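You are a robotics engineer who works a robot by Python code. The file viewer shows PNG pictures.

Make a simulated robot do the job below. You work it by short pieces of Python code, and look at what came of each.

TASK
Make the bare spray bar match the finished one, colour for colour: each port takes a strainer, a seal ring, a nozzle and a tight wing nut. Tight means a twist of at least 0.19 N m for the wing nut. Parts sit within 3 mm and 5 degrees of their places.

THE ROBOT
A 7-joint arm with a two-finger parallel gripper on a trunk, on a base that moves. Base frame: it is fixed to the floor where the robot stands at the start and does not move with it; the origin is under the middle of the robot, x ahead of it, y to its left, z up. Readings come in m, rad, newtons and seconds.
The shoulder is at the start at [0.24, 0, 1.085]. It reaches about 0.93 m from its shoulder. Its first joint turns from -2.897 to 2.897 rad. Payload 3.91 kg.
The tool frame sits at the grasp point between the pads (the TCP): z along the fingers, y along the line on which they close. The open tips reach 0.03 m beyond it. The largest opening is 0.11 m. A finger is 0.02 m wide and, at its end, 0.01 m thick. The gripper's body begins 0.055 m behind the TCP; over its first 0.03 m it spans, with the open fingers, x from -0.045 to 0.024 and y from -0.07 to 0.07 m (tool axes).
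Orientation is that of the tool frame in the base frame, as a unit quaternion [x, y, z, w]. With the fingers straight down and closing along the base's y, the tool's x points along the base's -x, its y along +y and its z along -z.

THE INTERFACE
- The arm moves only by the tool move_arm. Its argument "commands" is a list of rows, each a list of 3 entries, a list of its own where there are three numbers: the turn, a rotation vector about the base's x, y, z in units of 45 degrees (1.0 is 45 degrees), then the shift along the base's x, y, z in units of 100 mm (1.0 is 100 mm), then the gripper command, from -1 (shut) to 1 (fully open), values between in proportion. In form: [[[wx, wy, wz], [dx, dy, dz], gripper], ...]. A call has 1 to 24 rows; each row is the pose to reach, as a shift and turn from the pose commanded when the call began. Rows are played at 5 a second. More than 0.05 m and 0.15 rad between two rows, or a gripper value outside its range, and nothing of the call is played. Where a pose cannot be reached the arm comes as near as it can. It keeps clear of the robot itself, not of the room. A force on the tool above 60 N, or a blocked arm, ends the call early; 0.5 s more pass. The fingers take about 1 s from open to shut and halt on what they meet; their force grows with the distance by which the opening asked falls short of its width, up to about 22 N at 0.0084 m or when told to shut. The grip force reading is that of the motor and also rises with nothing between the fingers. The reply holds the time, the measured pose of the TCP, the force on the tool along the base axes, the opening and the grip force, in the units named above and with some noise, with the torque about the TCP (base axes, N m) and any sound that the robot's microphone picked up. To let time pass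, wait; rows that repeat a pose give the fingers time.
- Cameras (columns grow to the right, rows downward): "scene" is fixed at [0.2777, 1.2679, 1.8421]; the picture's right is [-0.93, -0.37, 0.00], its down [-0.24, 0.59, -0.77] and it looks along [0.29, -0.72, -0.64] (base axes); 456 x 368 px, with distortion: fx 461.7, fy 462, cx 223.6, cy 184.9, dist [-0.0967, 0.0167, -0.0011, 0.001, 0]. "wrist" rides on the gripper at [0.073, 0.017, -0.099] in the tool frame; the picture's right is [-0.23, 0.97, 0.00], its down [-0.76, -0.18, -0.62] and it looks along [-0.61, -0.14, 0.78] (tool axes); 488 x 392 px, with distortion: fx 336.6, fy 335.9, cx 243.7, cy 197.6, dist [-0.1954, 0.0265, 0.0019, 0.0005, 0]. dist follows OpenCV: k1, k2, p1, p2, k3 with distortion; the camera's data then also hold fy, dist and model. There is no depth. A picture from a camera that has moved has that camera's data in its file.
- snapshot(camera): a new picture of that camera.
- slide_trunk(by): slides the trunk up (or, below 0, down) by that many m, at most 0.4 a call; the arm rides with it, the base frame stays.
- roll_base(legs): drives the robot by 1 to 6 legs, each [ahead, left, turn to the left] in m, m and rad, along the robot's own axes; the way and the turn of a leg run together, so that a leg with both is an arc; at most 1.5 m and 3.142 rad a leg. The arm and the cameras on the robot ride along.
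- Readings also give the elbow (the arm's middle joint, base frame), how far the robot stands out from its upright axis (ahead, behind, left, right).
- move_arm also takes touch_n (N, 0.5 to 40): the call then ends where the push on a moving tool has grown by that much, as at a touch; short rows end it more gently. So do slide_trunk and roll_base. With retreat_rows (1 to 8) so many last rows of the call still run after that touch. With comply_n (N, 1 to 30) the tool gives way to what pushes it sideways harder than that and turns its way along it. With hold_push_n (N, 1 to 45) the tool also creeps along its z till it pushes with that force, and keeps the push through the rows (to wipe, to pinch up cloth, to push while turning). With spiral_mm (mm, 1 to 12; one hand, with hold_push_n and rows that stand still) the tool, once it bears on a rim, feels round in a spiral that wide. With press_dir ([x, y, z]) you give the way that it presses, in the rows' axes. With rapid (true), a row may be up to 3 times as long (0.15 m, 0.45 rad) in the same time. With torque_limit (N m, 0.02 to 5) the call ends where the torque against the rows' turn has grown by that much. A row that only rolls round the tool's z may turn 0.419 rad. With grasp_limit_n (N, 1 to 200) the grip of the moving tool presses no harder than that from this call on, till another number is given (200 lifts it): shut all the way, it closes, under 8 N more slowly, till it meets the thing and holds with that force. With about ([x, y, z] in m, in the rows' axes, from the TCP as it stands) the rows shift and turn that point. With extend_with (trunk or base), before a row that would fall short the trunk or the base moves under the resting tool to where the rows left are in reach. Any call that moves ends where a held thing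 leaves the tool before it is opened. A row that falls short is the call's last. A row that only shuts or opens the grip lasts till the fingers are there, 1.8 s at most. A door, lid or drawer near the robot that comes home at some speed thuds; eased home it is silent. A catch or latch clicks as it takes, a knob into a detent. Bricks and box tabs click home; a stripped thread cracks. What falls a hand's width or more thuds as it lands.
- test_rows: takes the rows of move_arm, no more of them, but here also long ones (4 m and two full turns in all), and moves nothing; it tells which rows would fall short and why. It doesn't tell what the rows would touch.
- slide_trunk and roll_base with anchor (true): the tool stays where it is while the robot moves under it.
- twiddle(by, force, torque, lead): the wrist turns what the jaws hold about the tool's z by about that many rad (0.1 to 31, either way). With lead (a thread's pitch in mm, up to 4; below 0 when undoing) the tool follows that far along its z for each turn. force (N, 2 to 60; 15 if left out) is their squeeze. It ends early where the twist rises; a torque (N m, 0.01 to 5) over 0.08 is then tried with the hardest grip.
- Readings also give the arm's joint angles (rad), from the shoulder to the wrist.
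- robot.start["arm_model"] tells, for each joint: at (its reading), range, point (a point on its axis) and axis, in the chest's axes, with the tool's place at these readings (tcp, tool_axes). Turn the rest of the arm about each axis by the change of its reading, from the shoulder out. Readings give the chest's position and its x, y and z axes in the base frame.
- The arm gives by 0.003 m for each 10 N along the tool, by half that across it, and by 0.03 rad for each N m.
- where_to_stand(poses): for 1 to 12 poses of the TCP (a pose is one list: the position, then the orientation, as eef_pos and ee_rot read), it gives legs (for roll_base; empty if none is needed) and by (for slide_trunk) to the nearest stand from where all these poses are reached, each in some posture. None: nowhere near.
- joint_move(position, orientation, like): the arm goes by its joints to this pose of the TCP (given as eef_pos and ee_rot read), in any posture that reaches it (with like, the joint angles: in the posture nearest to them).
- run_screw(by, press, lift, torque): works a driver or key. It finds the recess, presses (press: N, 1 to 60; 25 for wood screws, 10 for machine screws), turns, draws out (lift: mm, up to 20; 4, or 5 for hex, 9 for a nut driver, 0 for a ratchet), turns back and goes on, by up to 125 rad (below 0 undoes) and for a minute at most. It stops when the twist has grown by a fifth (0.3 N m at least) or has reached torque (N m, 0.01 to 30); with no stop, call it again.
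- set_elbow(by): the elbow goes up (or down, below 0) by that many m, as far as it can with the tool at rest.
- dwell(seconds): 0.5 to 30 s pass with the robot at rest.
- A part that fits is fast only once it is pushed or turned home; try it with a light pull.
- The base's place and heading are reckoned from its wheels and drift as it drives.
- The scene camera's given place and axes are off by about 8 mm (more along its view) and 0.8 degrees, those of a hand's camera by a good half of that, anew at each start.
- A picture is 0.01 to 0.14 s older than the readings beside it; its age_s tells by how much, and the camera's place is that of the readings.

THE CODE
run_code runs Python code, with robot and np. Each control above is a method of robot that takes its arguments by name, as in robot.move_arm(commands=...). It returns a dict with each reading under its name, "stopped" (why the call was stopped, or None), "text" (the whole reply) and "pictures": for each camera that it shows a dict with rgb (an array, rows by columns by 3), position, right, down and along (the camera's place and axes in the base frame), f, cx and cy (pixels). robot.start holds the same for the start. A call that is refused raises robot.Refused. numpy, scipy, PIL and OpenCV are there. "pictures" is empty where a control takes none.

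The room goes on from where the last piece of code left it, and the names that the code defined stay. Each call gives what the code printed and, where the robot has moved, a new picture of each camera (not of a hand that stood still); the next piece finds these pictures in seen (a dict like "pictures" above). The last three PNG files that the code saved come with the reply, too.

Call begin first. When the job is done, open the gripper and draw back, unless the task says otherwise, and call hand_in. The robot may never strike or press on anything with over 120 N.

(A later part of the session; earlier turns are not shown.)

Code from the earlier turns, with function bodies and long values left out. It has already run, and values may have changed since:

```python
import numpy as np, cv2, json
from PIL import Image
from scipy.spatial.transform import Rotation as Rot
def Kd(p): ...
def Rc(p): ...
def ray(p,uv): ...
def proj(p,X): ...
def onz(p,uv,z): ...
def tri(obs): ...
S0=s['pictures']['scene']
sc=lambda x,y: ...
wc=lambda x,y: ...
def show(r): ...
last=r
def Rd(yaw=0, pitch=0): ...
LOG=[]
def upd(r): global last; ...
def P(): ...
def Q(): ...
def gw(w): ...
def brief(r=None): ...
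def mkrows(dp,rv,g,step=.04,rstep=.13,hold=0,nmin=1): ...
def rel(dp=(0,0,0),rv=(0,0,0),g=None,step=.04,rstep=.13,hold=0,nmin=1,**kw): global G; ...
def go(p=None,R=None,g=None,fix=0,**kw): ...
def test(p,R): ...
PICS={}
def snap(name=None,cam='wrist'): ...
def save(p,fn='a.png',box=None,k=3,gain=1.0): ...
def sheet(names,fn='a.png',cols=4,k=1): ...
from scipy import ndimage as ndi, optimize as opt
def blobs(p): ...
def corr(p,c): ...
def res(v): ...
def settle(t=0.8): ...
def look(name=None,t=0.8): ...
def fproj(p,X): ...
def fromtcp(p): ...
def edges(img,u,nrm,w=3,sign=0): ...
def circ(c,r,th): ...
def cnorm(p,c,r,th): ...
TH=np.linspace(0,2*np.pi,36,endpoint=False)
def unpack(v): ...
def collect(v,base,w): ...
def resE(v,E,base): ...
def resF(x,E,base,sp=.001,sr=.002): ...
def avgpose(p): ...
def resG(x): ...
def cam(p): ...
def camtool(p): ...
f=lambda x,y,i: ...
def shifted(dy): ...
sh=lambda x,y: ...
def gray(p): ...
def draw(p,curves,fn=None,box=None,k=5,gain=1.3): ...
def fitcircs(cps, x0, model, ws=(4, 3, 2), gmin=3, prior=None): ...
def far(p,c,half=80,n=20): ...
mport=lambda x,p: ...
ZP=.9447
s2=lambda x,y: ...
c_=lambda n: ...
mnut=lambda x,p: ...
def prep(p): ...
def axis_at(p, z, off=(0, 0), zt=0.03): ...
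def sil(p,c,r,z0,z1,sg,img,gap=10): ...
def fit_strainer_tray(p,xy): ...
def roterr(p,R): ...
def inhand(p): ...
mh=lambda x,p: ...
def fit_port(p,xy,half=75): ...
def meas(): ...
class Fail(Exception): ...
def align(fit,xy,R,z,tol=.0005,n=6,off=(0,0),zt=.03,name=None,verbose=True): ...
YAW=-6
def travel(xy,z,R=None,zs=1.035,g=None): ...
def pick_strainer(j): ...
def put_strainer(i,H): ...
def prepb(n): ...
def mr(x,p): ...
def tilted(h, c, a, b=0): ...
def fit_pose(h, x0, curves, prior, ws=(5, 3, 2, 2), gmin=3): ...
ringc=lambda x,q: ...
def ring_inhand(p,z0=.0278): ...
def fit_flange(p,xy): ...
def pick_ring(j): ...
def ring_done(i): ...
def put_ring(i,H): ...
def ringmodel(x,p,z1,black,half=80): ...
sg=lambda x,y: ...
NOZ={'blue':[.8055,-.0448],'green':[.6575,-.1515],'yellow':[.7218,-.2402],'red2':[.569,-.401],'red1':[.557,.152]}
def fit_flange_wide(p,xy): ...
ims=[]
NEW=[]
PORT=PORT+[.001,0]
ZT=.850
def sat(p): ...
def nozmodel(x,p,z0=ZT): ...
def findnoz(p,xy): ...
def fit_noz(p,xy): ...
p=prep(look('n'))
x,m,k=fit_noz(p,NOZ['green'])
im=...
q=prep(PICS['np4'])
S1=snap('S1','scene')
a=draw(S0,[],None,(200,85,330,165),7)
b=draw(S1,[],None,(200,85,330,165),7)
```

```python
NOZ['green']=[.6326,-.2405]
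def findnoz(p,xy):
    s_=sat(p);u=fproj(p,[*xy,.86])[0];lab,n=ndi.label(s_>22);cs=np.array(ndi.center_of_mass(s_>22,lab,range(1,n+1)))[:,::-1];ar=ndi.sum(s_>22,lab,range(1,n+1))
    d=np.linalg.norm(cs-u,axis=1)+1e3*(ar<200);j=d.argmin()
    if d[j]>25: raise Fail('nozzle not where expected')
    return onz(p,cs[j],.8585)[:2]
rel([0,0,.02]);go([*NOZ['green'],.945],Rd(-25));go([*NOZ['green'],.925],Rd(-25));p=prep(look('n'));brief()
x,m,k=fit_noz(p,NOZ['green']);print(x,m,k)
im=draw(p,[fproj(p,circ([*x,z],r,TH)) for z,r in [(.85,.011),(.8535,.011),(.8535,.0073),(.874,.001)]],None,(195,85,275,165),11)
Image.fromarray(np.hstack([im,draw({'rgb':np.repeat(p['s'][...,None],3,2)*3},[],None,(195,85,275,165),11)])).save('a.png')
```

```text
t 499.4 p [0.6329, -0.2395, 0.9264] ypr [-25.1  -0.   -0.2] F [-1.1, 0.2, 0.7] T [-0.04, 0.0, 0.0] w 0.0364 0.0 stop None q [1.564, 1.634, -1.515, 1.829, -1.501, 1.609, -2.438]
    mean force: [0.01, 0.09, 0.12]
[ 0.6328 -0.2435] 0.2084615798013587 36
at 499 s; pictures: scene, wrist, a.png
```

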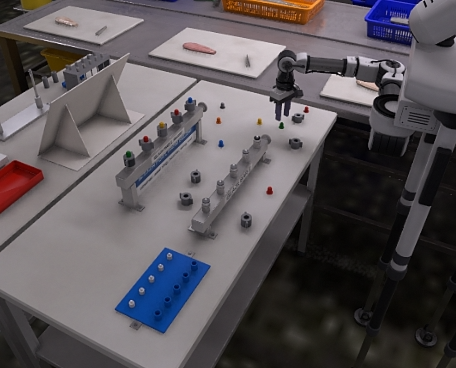

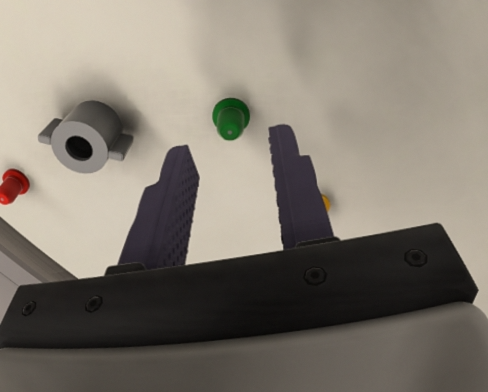

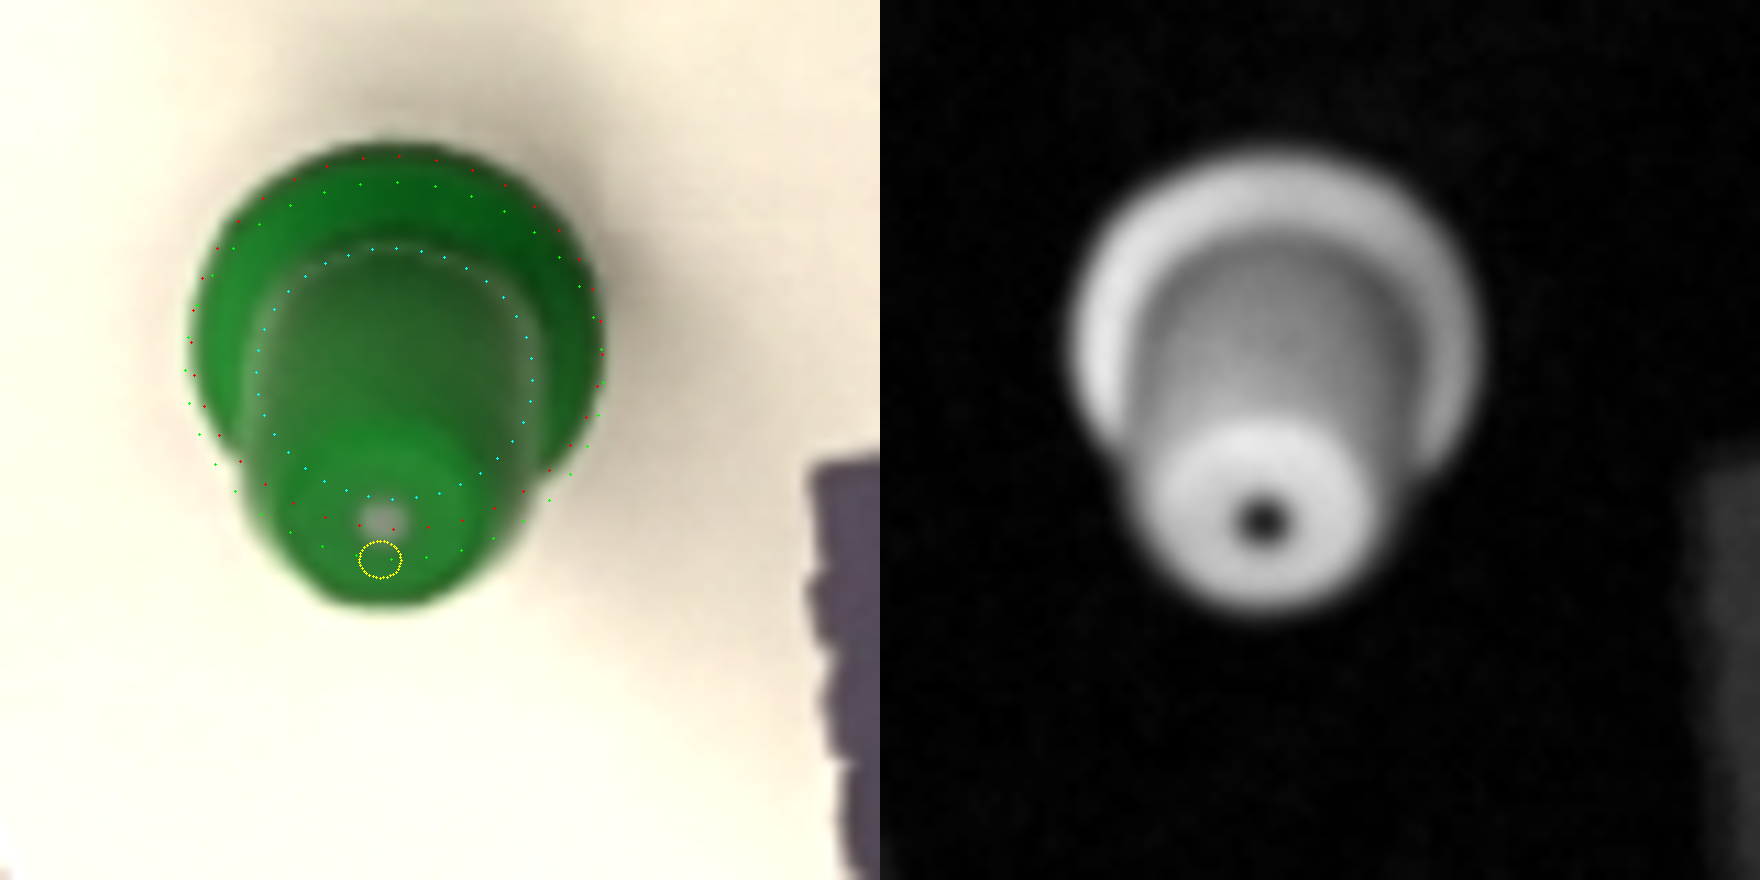

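```python
def nozmodel(x,p,z0=ZT,half=80,sides=True):
    if 'mn' not in p: p['mn']=np.min(p['ch'],0)
    L=[([x[0],x[1],z0],.011,far(p,x,half,24)+np.pi,1,p['mn'])]
    if sides: L.append(([x[0],x[1],z0+.003],.011,np.r_[far(p,x,10,6)-1.35,far(p,x,10,6)+1.35],1,p['mn']))
    return L
def dot(p,u):
    s_=ndi.gaussian_filter(np.min(p['ch'],0),.7);x0,y0=int(round(u[0])),int(round(u[1]));sub=s_[y0-4:y0+5,x0-4:x0+5];j=np.unravel_index(sub.argmax(),sub.shape);y0+=j[0]-4;x0+=j[1]-4
    sub=s_[y0-3:y0+4,x0-3:x0+4];w=np.clip(sub-(sub.max()+np.percentile(sub,20))/2,0,None);cy,cx=ndi.center_of_mass(w);return np.array([x0-3+cx,y0-3+cy])
p=prep(PICS['n']);x,m,k=fit_noz(p,NOZ['green']);print(x,m,k);u=dot(p,fproj(p,[*x,.872])[0]);print(u,[onz(p,u,z) for z in (.870,.872,.874)])
def pick_noz(name,yaw,arrive=True):
    R=Rd(yaw)
    if arrive: travel(NOZ[name],.925,R,zs=1.05,g=gw(.036))
    p,x,dn=align(fit_noz,NOZ[name],R,.912)
    r=rel([dn[0]*.5,dn[1]*.5,.8855-p['T'][2]],step=.004,touch_n=4)
    if r['stopped']: brief();raise Fail('touch')
    p=prep(look('open',.5));x,m,k=fit_noz(p,x);it=p['R'].inv().apply([*x,ZT]-p['T']);print(' in tool',it,m)
    if abs(it[0])>.003 or abs(it[1])>.003: raise Fail('off')
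    rel(g=-1,hold=3,grasp_limit_n=10);look('shut',.5);rel([0,0,.04],step=.006);print(' width',last['width'])
    if not .012<last['width']<.017: raise Fail('width')
    p=prep(look('held',.5));h=inhand(p)
    x,m,k=fitcircs([h],[-it[0],0],lambda x,p:nozmodel(x,p,-it[2],40,False),ws=(5,3,2));u=dot(h,fproj(h,[*x,-it[2]+.022])[0]);X=onz(h,u,-it[2]+.022);print(' held flange',x,m,k,'tip',X)
    im=np.hstack([draw(PICS[n],[],None,(180,100,290,210),5,1.6) for n in ('open','shut')]+[draw(h,[fproj(h,circ([*x,-it[2]],.011,TH)),u],None,(180,100,290,210),5,1.6)])
    Image.fromarray(im).save('a.png')
    return np.array([-x[0],x[1],it[2]])
H=pick_noz('green',-25,False);print(H)
```

```text
[ 0.6322 -0.2429] 0.10507766851152628 36
[229.2755 131.9687] [array([ 0.6328, -0.2436,  0.87  ]), array([ 0.6321, -0.2428,  0.872 ]), array([ 0.6313, -0.2421,  0.874 ])]
  obj [ 0.6323 -0.2429] fit 0.11/36 d [  0.03  -2.6  -14.22] rot [ 0.33 -0.05  0.15]
  obj [ 0.6332 -0.2435] fit 0.20/36 d [ 0.17 -0.03  0.5 ] rot [0.31 0.   0.17]
 in tool [ 0.0001 -0.0005  0.035 ] 0.23716182217576548
 width 0.0138
 held flange [-0.0001  0.0002] 0.04979364820009101 23 tip [-0.0003  0.0002 -0.013 ]
[0.0001 0.0002 0.035 ]
at 509 s; pictures: scene, wrist, a.png
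```

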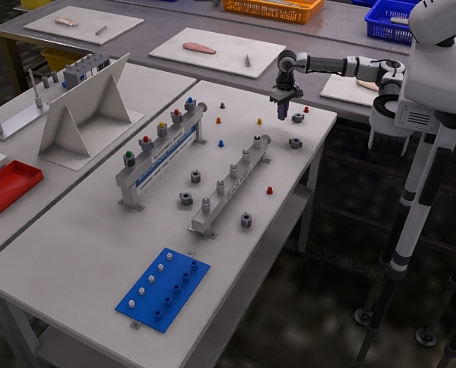

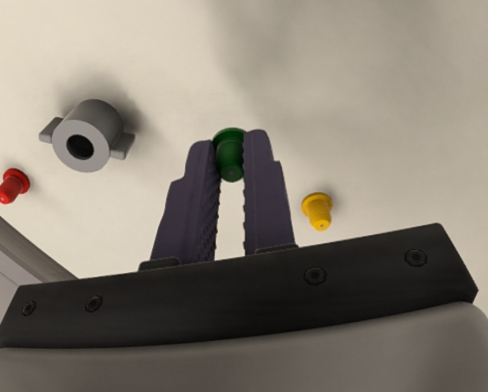

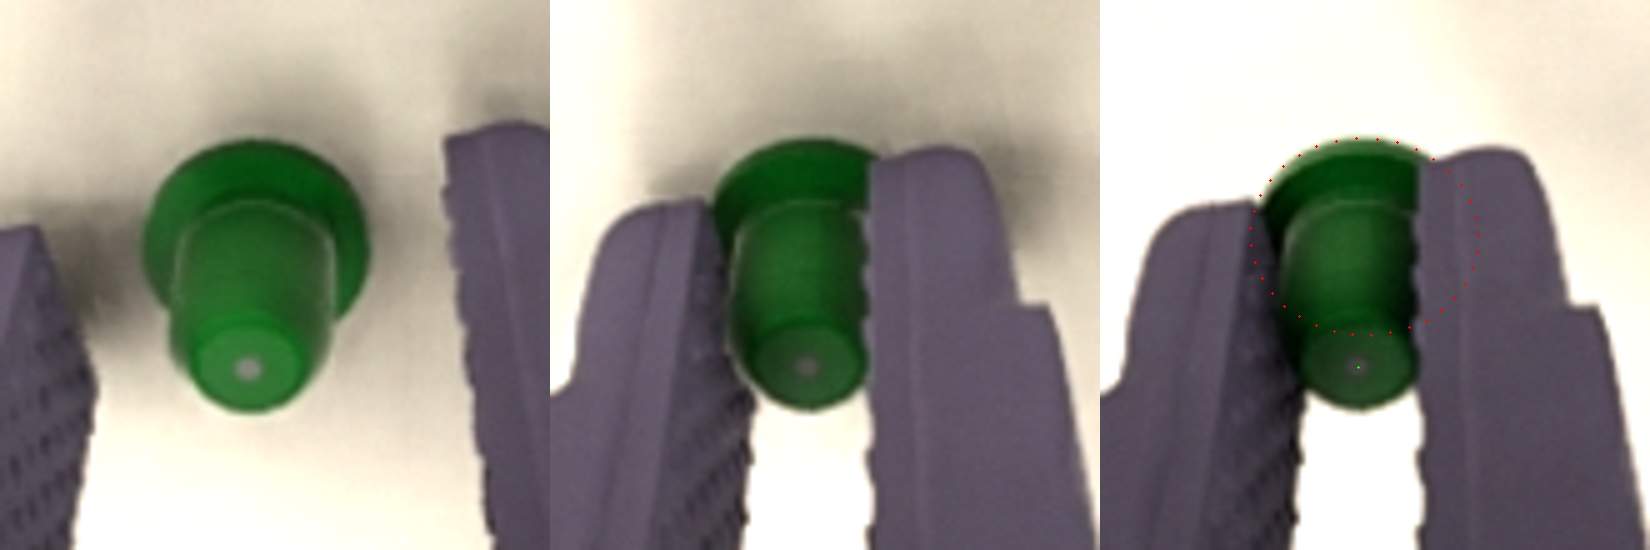

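```python
ZRT=ZP+.0118
def noz_done(i):
    rel(g=gw(.036),hold=2);rel([0,0,.035],step=.006);p=prep(look('done'))
    x,m,k=fit_flange(p,PORT[i]);u=dot(p,fproj(p,[*x,ZRT+.022])[0]);X=onz(p,u,ZRT+.022);print(' strainer',x,'nozzle tip off mm',(X[:2]-x)*1000)
    cur=[fproj(p,circ([*x,z],r,TH)) for z,r in [(ZP,.011),(ZRT,.011)]]+[fproj(p,circ([*x,ZRT+.022],.001,TH))]
    return np.hstack([draw(PICS[n],[],None,(180,90,290,200),4,1.6) for n in ('held','al','in')]+[draw(p,cur,None,(180,60,290,170),4)])
def put_noz(i,H):
    travel(PORT[i],1.012,zs=1.05)
    p,x,dn=align(fit_flange,PORT[i],Rd(YAW),1.004,off=H[:2],zt=H[2],tol=.0004,name='al')
    zs=ZRT+H[2]
    r=rel([dn[0]*.5,dn[1]*.5,(zs-.0015)-p['T'][2]],step=.002,touch_n=3);look('in');e=P()[2]-zs;print(' above seat mm',e*1000,bool(r['stopped']))
    if e>.0028: brief();raise Fail('not seated')
    return noz_done(i)
Image.fromarray(put_noz(0,H)).save('a.png')
```

```text
obj [0.6921 0.3689] fit 0.06/30 d [ 0.54 -0.3  -8.33] rot [ 0.17 -0.01 -0.11]
  obj [0.693  0.3689] fit 0.08/30 d [ 0.66 -0.36  0.39] rot [ 0.15 -0.02 -0.16]
  obj [0.6927 0.3689] fit 0.10/30 d [ 0.46  0.46 -3.17] rot [ 0.19  0.01 -0.15]
  obj [0.6929 0.3682] fit 0.07/30 d [ 0.73 -0.44  0.2 ] rot [ 0.2  -0.05 -0.15]
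  obj [0.6921 0.368 ] fit 0.08/30 d [-0.95  0.25 -0.92] rot [ 0.21 -0.03 -0.16]
  obj [0.6924 0.3683] fit 0.10/30 d [0.02 0.62 1.08] rot [ 0.15 -0.01 -0.15]
 above seat mm 2.773861465532157 True
 strainer [0.693  0.3693] nozzle tip off mm [ 0.6756 -0.0463]
at 529 s; pictures: scene, wrist, a.png
```

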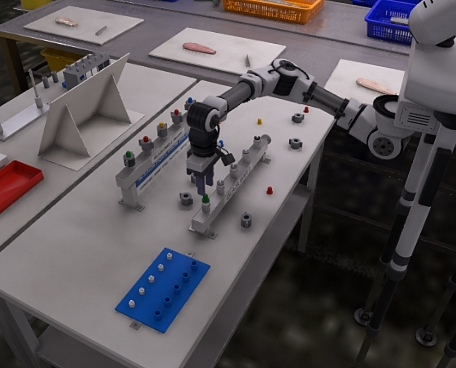

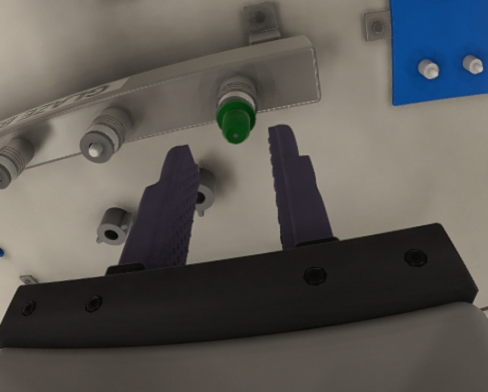

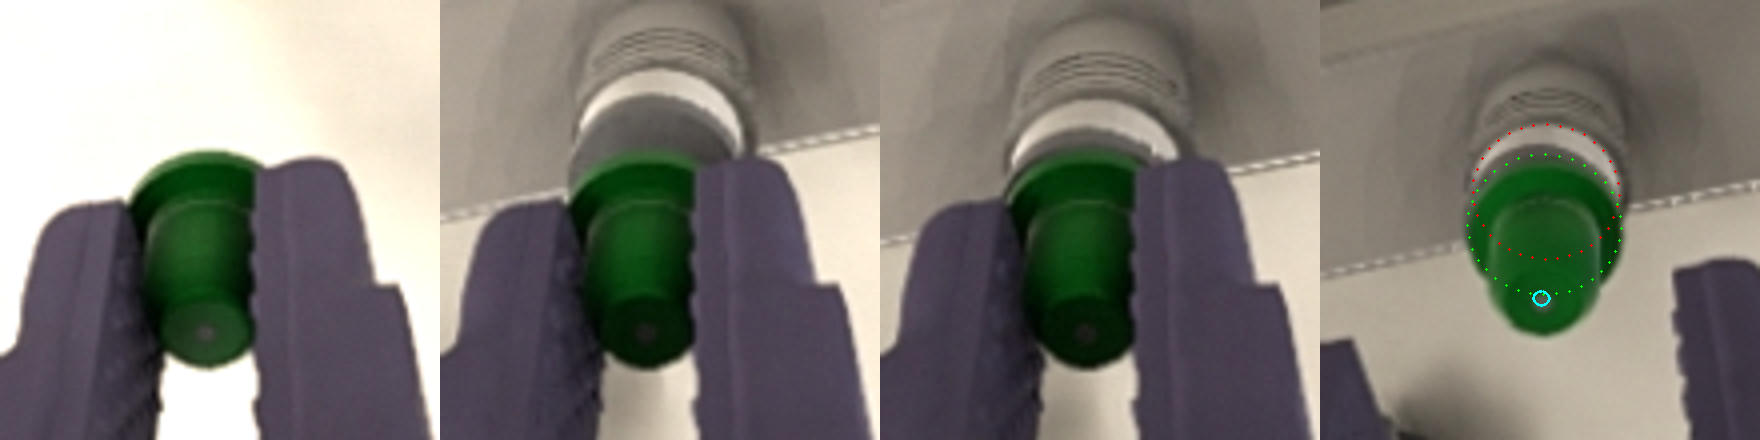

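```python
def side(i,name='side',dy=0):
    xy=PORT[i]+Rot.from_euler('z',YAW,degrees=True).apply([-.066,dy,0])[:2]
    go([*xy,1.05],Rd(YAW,-40),g=gw(.07));go([*xy,.982],Rd(YAW,-40));p=prep(look(name));rel([0,0,.07]);return p
def stackcur(p,xy,zr): return [fproj(p,circ([*xy,z],r,far(p,xy,90,13)+np.pi)) for z,r in zr]
def flipdraw(p,cur,xyz,half=45,k=10,gain=1.5):
    u=fproj(p,xyz)[0].astype(int);return draw(p,cur,None,(u[0]-half,u[1]-half,u[0]+half,u[1]+half),k,gain)[::-1,::-1]
rel([0,0,.02]);p=side(0)
Image.fromarray(flipdraw(p,stackcur(p,PORT[0],[(ZP,.011),(ZP+.008,.011),(ZRT,.011),(ZRT+.003,.011),(ZRT+.022,.005)]),[*PORT[0],.955])).save('a.png')
```

```text
at 534 s; pictures: scene, wrist, a.png
```

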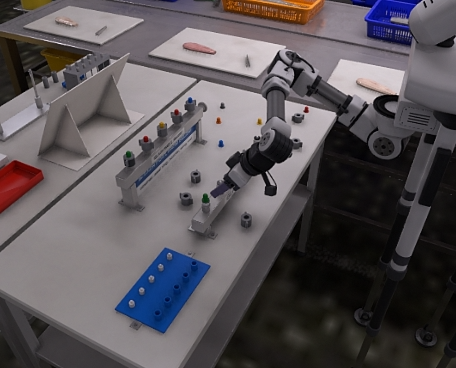

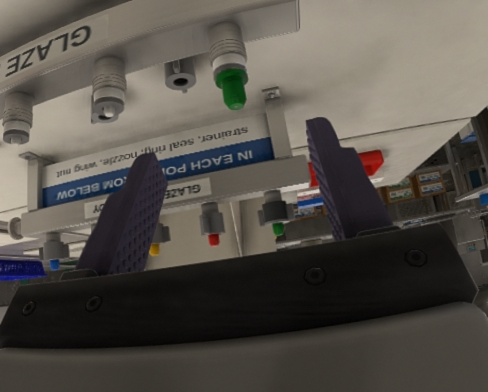

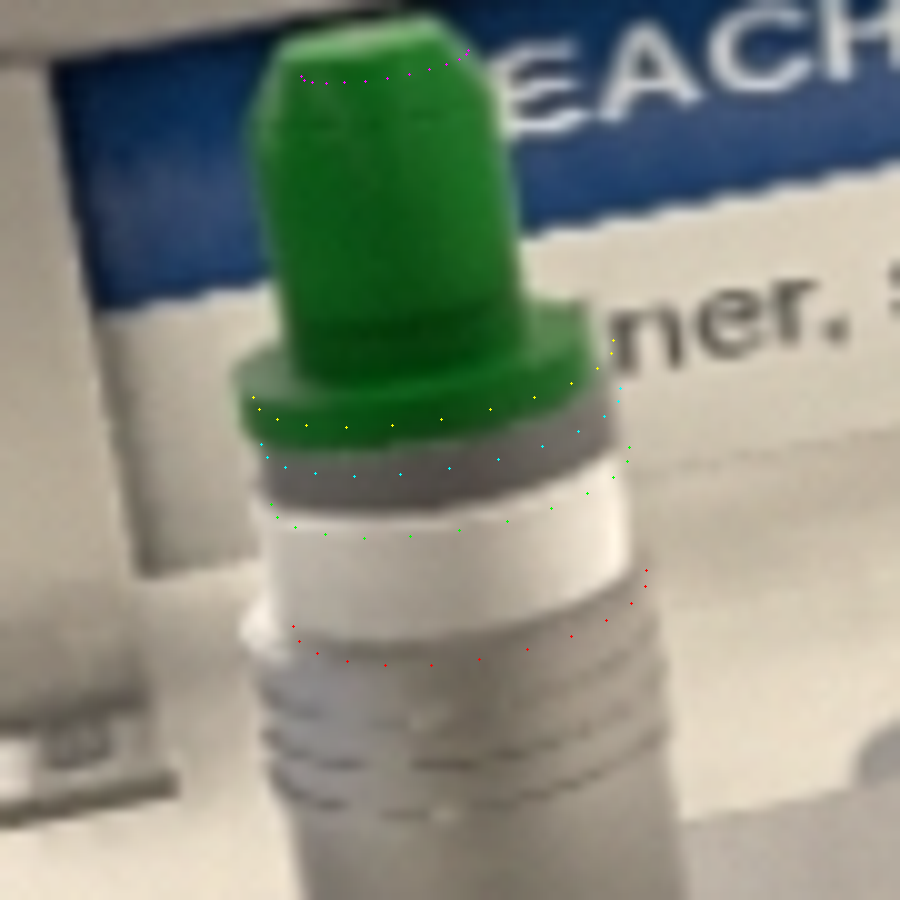

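```python
ZP=.9457;ZRT=ZP+.012;PORT=PORT-[.0004,0]
go([.62,.33,1.06],Rd(YAW),g=gw(.036))
test([*NOZ['red1'],.885],Rd(YAW))
travel(NOZ['red1'],.95,zs=1.05);p=prep(look('n'));brief();print(findnoz(p,NOZ['red1']))
```

```text
every row is in reach
t 541.1 p [0.558, 0.152, 0.9505] ypr [-5.7 -0.1  0.1] F [0.1, 0.1, -0.4] T [0.01, 0.01, 0.04] w 0.0364 0.0 stop None q [0.908, 1.667, -1.393, 2.367, -1.379, 1.621, -1.573]
    mean force: [0.05, -0.05, 0.15]
[0.5612 0.15  ]
at 541 s; pictures: scene, wrist
```

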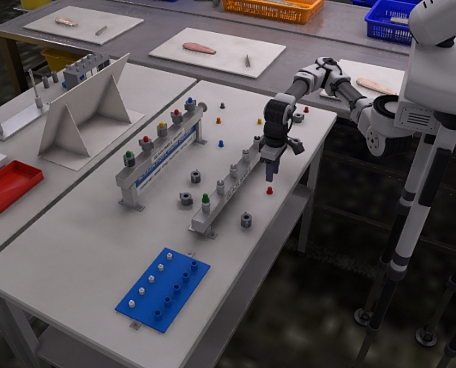

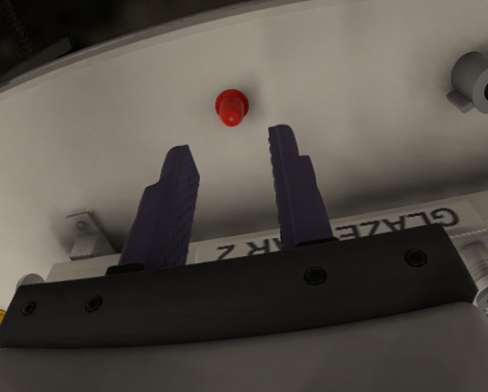

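```python
NOZ['red1']=[.5612,.150];go([*NOZ['red1'],.925])
H=pick_noz('red1',YAW,False);print(H)
Image.fromarray(put_noz(1,H)).save('b.png')
```

```text
obj [0.5615 0.1494] fit 0.27/36 d [  0.99  -2.   -12.32] rot [-0.12  0.13 -0.21]
  obj [0.5624 0.1484] fit 0.25/36 d [ 0.55  0.37 -0.96] rot [-0.1   0.11 -0.27]
  obj [0.5617 0.1489] fit 0.25/36 d [ 0.77 -0.07  1.46] rot [-0.11  0.1  -0.22]
Traceback (most recent call last):
  File "code52", line 3, in <module>
    H=pick_noz('red1',YAW,False);print(H)
  File "code48", line 14, in pick_noz
    p,x,dn=align(fit_noz,NOZ[name],R,.912)
           ~~~~~^^^^^^^^^^^^^^^^^^^^^^^^^^
  File "code30", line 7, in align
    if m>.35 or k<12: PICS['bad']=p;raise Fail('bad fit %s %.2f %d'%(x,m,k))
                                    ^^^^^^^^^^^^^^^^^^^^^^^^^^^^^^^^^^^^^^^^
Fail: bad fit [0.5618 0.1489] 0.36 36
at 546 s; pictures: scene, wrist
```

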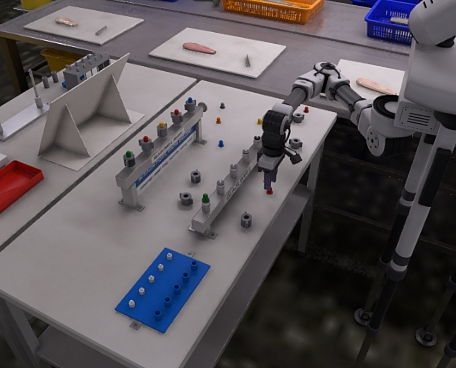

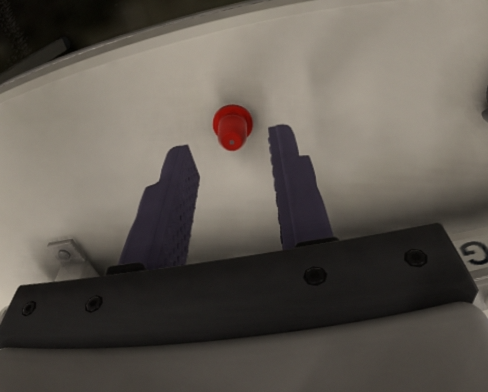

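```python
def fit_noz(p,xy):
    x,m,k=fitcircs([p],[*findnoz(p,xy),.011],lambda x,p:[(c,x[2],th,s_,im) for c,r,th,s_,im in nozmodel(x,p)],ws=(5,3,2),gmin=3)
    if not .0102<x[2]<.0118: raise Fail('radius %s'%x)
    return x[:2],m,k
print(fit_noz(PICS['bad'],NOZ['red1']))
H=pick_noz('red1',YAW,False);print(H)
Image.fromarray(put_noz(1,H)).save('b.png')
```

```text
(array([0.5615, 0.149 ]), np.float64(0.06700887174374588), 36)
  obj [0.5614 0.149 ] fit 0.07/36 d [-0.8  -0.18  0.44] rot [-0.09  0.11 -0.26]
  obj [0.5617 0.1488] fit 0.07/36 d [ 0.38  0.08 -2.68] rot [-0.14  0.1  -0.21]
 in tool [-0.0003  0.0002  0.0358] 0.07030724674012441
 width 0.0141
 held flange [0.0005 0.0001] 0.07182970390385211 23 tip [ 0.0005  0.0002 -0.0138]
[-0.0005  0.0001  0.0358]
  obj [0.6833 0.2801] fit 0.10/30 d [-1.29  1.38 -7.53] rot [0.31 0.13 0.33]
  obj [0.683  0.2799] fit 0.04/30 d [ 0.23 -0.16  0.58] rot [0.31 0.05 0.36]
 above seat mm 0.29726370838945027 False
 strainer [0.683 0.28 ] nozzle tip off mm [0.4625 0.3542]
at 568 s; pictures: scene, wrist, a.png, b.png
```

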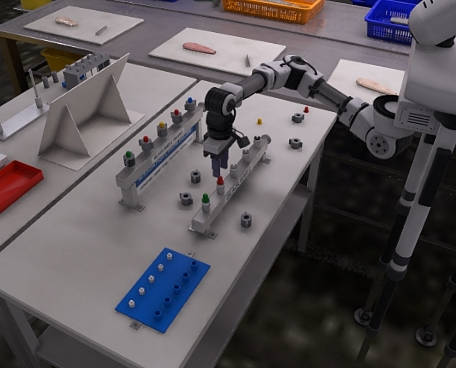

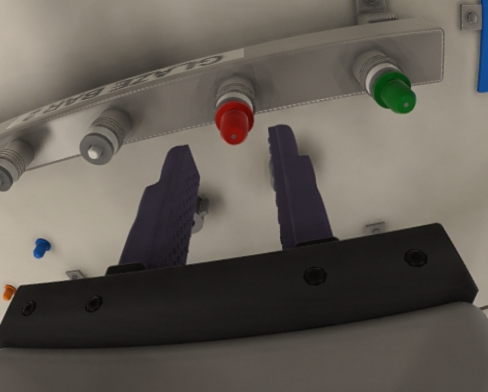

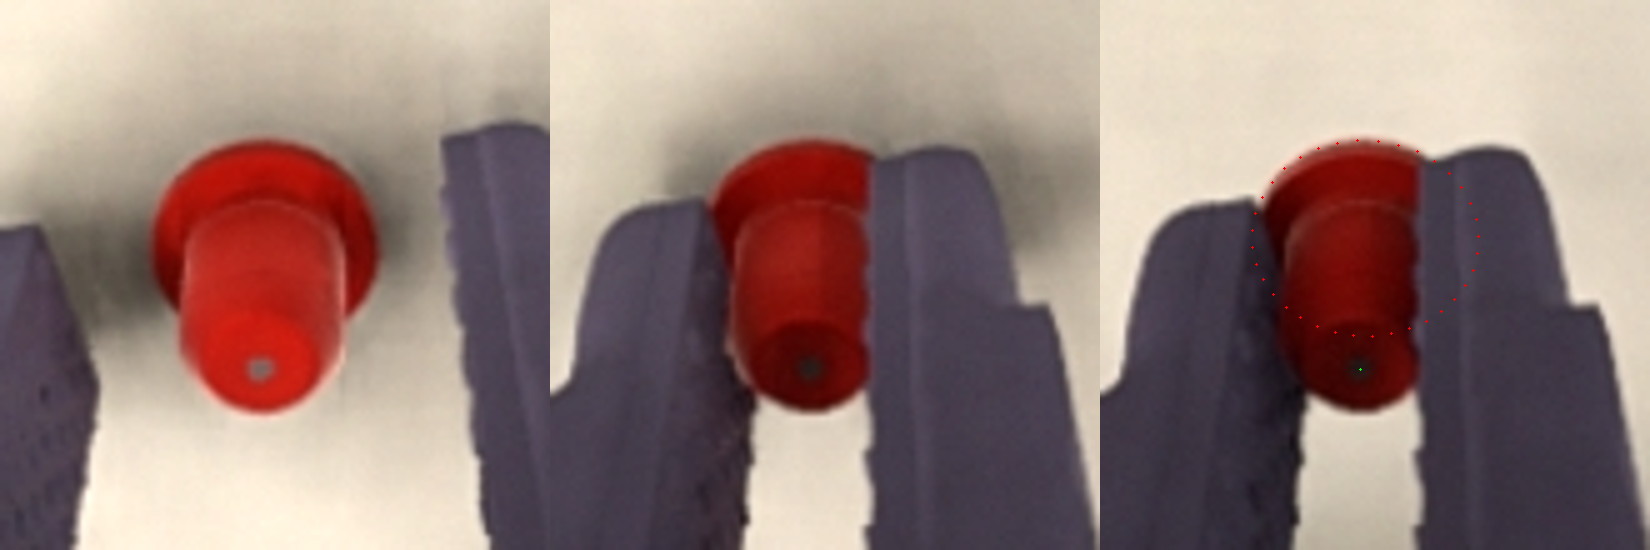

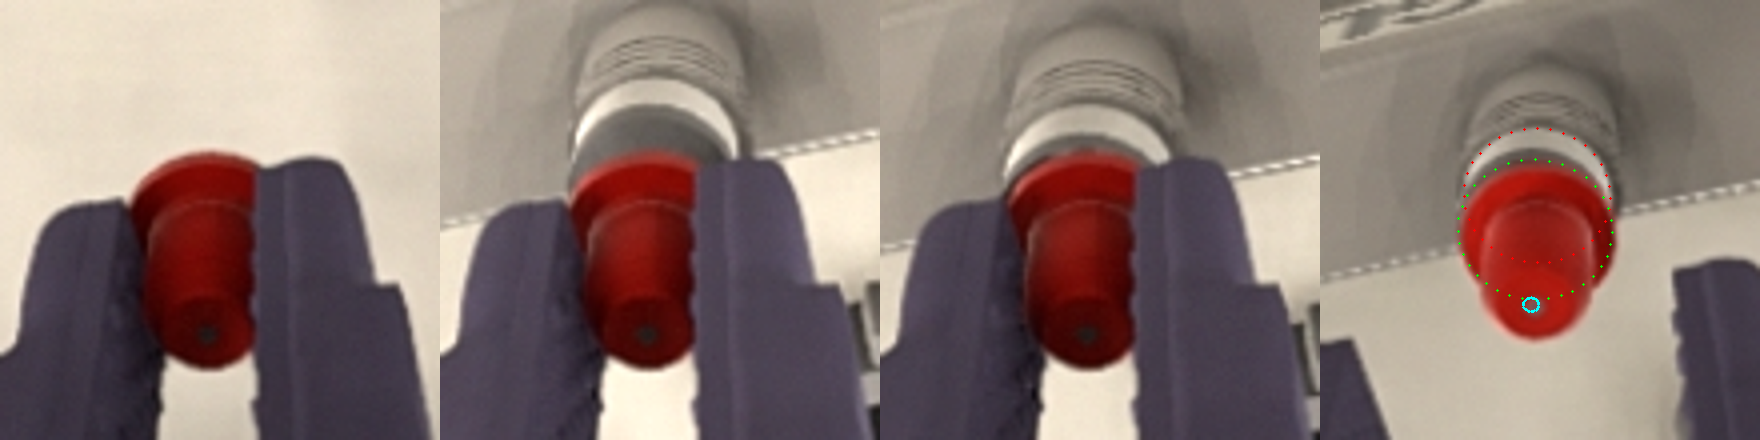

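```python
ims=[]
try:
    H=pick_noz('yellow',-25);print(H);ims.append(put_noz(2,H))
    travel(NOZ['red2'],.935,Rd(-40),zs=1.05,g=gw(.036));p=prep(look('n'));NOZ['red2']=list(findnoz(p,NOZ['red2']));print(NOZ['red2'])
    H=pick_noz('red2',-40,False);print(H);ims.append(put_noz(3,H))
finally:
    if ims: Image.fromarray(np.vstack(ims)).save('b.png')
```

```text
obj [ 0.7219 -0.2397] fit 0.07/36 d [  0.05  -1.66 -14.29] rot [ 0.23 -0.05 -0.1 ]
  obj [ 0.7221 -0.2406] fit 0.04/36 d [-0.52  1.1   0.64] rot [ 0.2  -0.11 -0.13]
  obj [ 0.7218 -0.2406] fit 0.06/36 d [-0.3  -0.17 -0.93] rot [ 0.18 -0.13 -0.14]
 in tool [-0.001   0.0005  0.0364] 0.16579722839006333
 width 0.014
 held flange [0.0012 0.0001] 0.038931085636687277 22 tip [ 0.0016 -0.0003 -0.0144]
[-0.0012  0.0001  0.0364]
!! go: None [-0.0032 -0.001  -0.0003]
!! go: None [ 0.0032 -0.0004  0.002 ]
  obj [0.6732 0.1899] fit 0.06/30 d [-3.31 -0.17 -9.52] rot [0.1  0.16 0.23]
  obj [0.6737 0.1909] fit 0.06/30 d [0.24 1.35 0.7 ] rot [0.06 0.16 0.22]
  obj [0.6725 0.1898] fit 0.05/30 d [-0.41 -0.03 -1.77] rot [0.09 0.17 0.23]
 above seat mm -1.5108650065651652 False
 strainer [0.6737 0.19  ] nozzle tip off mm [-0.1858 -0.1858]
[np.float64(0.5682916884853645), np.float64(-0.39571782062853)]
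  obj [ 0.5694 -0.3971] fit 0.06/36 d [ -1.23   5.9  -22.6 ] rot [-0.01 -0.01 -0.15]
  obj [ 0.5695 -0.3977] fit 0.06/36 d [ 0.15 -0.29 -0.96] rot [ 0.06 -0.02 -0.18]
 in tool [-0.0009 -0.0006  0.0344] 0.06490320754862344
 width 0.0146
 held flange [ 0.0011 -0.    ] 0.060327395721698734 20 tip [ 0.0009  0.     -0.0124]
[-0.0011 -0.      0.0344]
  obj [0.6649 0.1016] fit 0.06/30 d [-0.42  0.95 -8.59] rot [-0.   -0.08  0.22]
  obj [0.6638 0.1013] fit 0.05/30 d [-0.28  0.35  0.21] rot [ 0.03 -0.08  0.21]
  obj [0.6643 0.1015] fit 0.03/30 d [-0.18  0.32 -2.18] rot [ 0.03 -0.06  0.2 ]
 above seat mm -0.5429557731264634 True
 strainer [0.6653 0.1011] nozzle tip off mm [0.4299 0.0054]
at 633 s; pictures: scene, wrist, a.png, b.png
```

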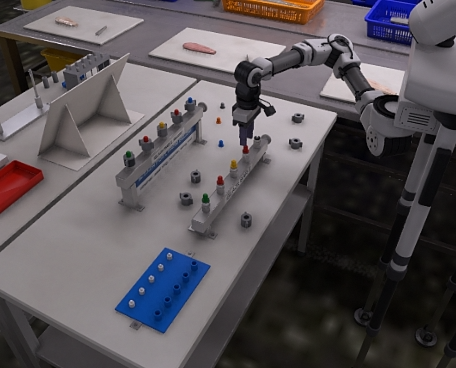

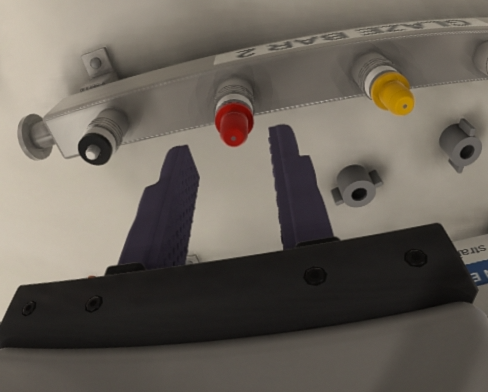

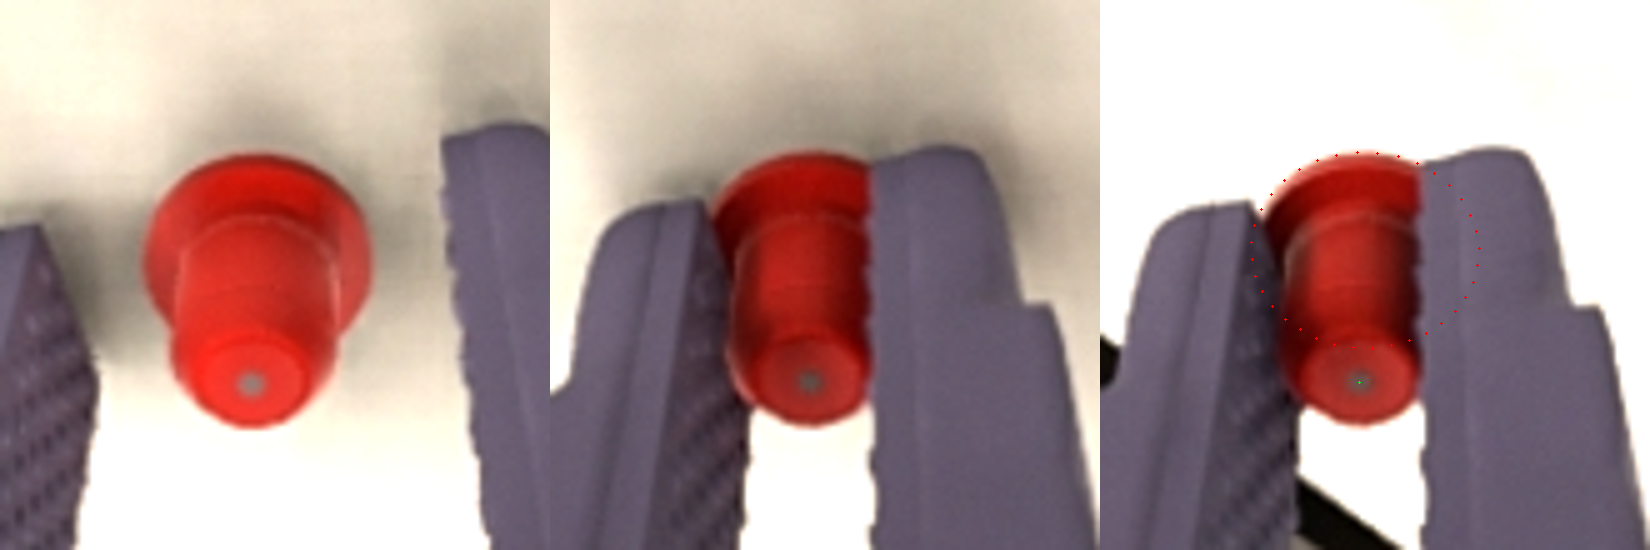

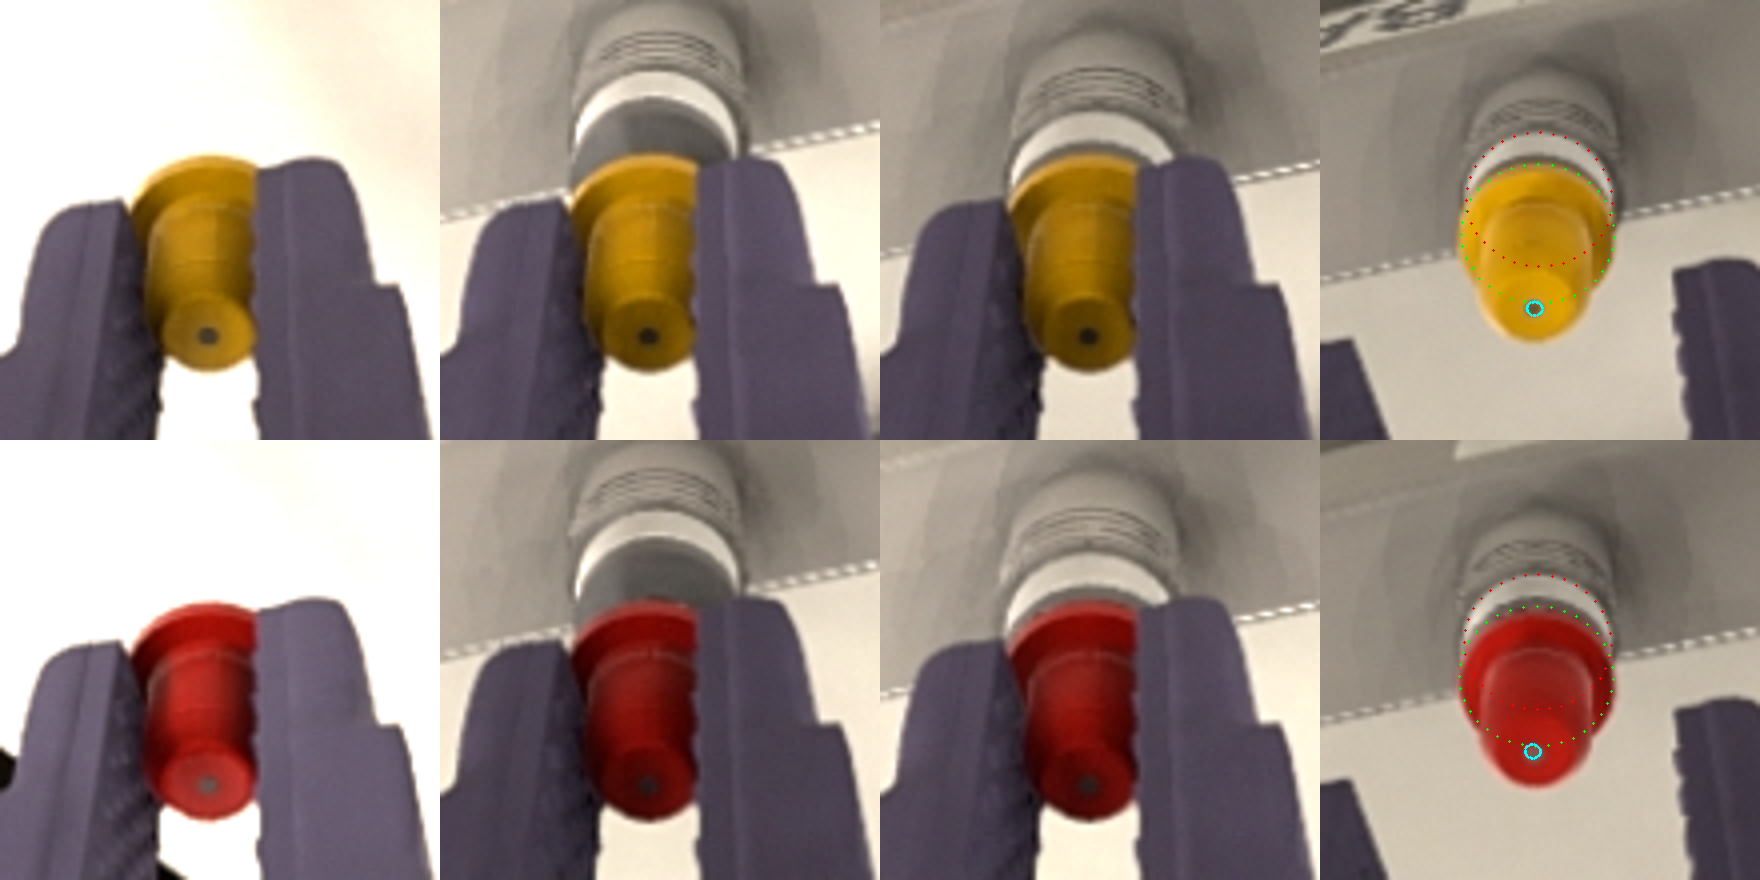

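```python
H=pick_noz('blue',YAW);print(H);Image.fromarray(put_noz(4,H)).save('b.png')
rel([0,0,.02]);ims=[]
for i in (4,3,2,1):
    p=side(i);ims.append(flipdraw(p,stackcur(p,PORT[i],[(ZP,.011),(ZRT+.022,.005)]),[*PORT[i],.957],45,5))
Image.fromarray(np.hstack(ims)).save('c.png')
go([.62,.29,1.06],Rd(YAW),g=gw(.06));brief()
```

```text
obj [ 0.809  -0.0422] fit 0.06/36 d [  2.25   2.65 -11.87] rot [0.28 0.14 0.16]
  obj [ 0.8084 -0.0424] fit 0.06/36 d [ 0.02  0.16 -0.31] rot [0.33 0.15 0.19]
 in tool [ 0.0003 -0.0006  0.0354] 0.057362585873200485
 width 0.0142
 held flange [-0.0001  0.0001] 0.05451535897773358 23 tip [-0.0005  0.     -0.0134]
[0.0001 0.0001 0.0354]
  obj [0.6549 0.011 ] fit 0.09/29 d [-1.84 -0.23 -9.36] rot [-0.1  -0.22 -0.35]
  obj [0.6536 0.0109] fit 0.08/30 d [ 0.13 -0.    0.14] rot [-0.15 -0.25 -0.32]
 above seat mm 0.1645952791742289 True
 strainer [0.6545 0.0113] nozzle tip off mm [0.4636 0.0224]
!! go: None [-0.0089  0.0006  0.    ]
!! go: None [-0.008   0.0005 -0.066 ]
!! go: None [-0.002   0.0216 -0.0162]
!! go: None [-0.0037  0.0217 -0.0801]
t 676.3 p [0.6208, 0.2903, 1.0585] ypr [-5.7  0.1 -0.1] F [0.0, -0.2, -0.8] T [0.01, -0.03, 0.02] w 0.0604 0.1 stop None q [0.442, 1.822, -1.286, 1.89, -1.236, 1.752, -1.527]
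    joints allow a turn about the tool's z of: [4.538, -1.396]
at 676 s; pictures: scene, wrist, a.png, b.png, c.png
```

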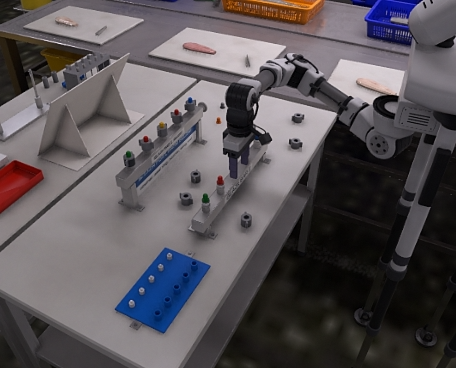

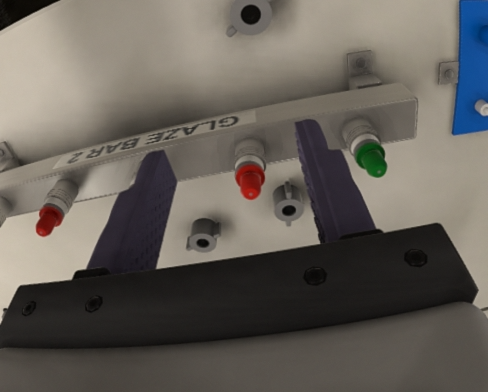

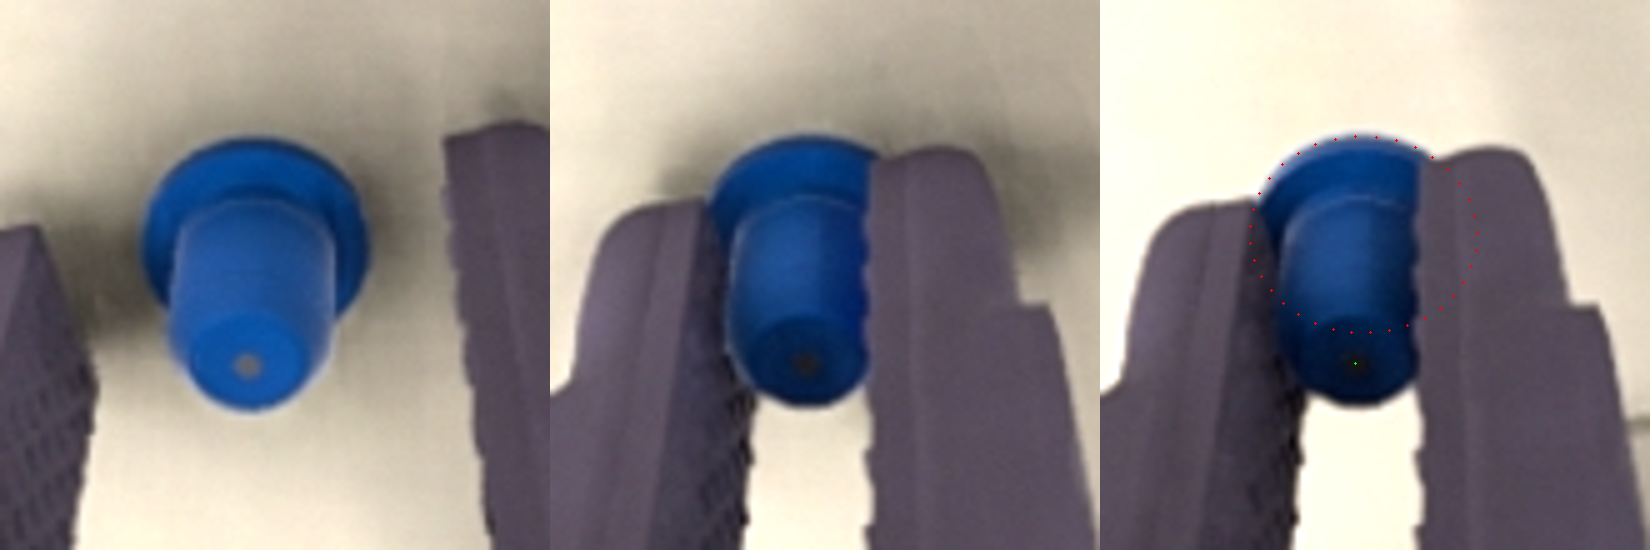

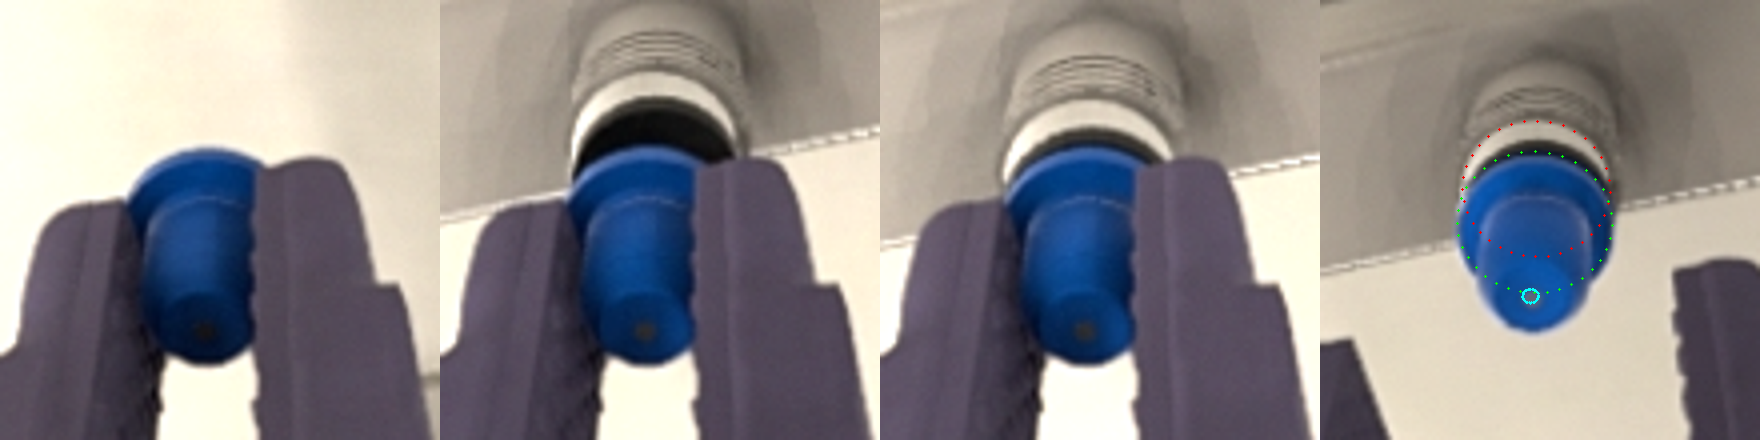

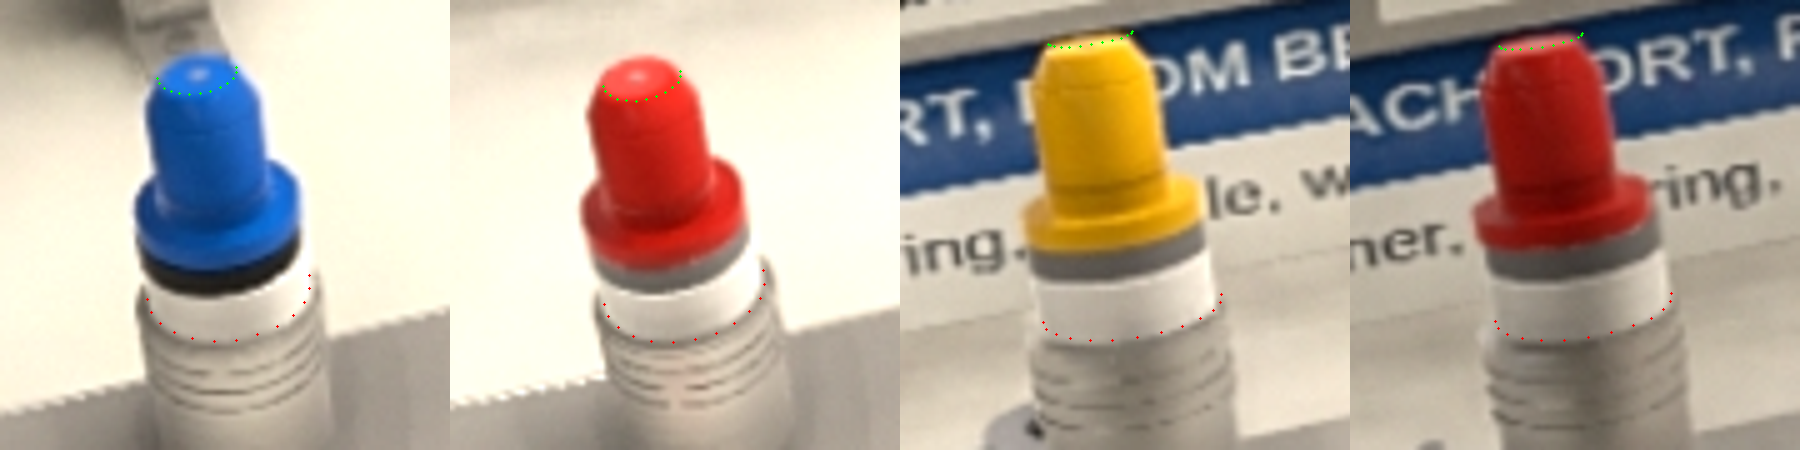

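```python
go([.575,.315,1.0],Rd(YAW));pa=prep(look('nA1'));go([.555,.315,.945],Rd(YAW,-12));pb=prep(look('nA2'));go([.578,.315,.94],Rd(YAW));pc=prep(look('nA3'))
def findhole(p,xy,z=.877,maxd=40):
    u=fproj(p,[*xy,z])[0];g=ndi.gaussian_filter(p['g'],1);m=g<28;lab,n=ndi.label(m);cs=np.array(ndi.center_of_mass(m,lab,range(1,n+1)))[:,::-1];ar=ndi.sum(m,lab,range(1,n+1))
    d=np.linalg.norm(cs-u,axis=1)+1e3*((ar<60)|(ar>1500));j=d.argmin()
    if d[j]>maxd: raise Fail('nut not where expected')
    return cs[j]
X,e=tri([(p,findhole(p,[.578,.315])) for p in (pa,pb,pc)]);print(X,e)
x,m,k=fitcircs([pa,pb,pc],[*X,.008,.017,.85],mnut);print(x,m,k)
ims=[]
for p in (pb,pc):
    u=fproj(p,x[:3])[0].astype(int);ims.append(draw(p,[fproj(p,circ(x,x[3],TH)),fproj(p,circ(x,x[4],TH)),fproj(p,circ([x[0],x[1],.85],x[4],TH))],None,(u[0]-60,u[1]-70,u[0]+60,u[1]+55),7))
Image.fromarray(np.hstack(ims)).save('a.png')
```

```text
!! go: None [0.0026 0.0016 0.0004]
[0.5852 0.3141 0.8785] [0.00035640081112455586, 0.00015042020360800582, 0.00034320557222065445]
[0.5857 0.314  0.8789 0.008  0.0167 0.851 ] 0.22118092458803484 219
at 681 s; pictures: scene, wrist, a.png
```

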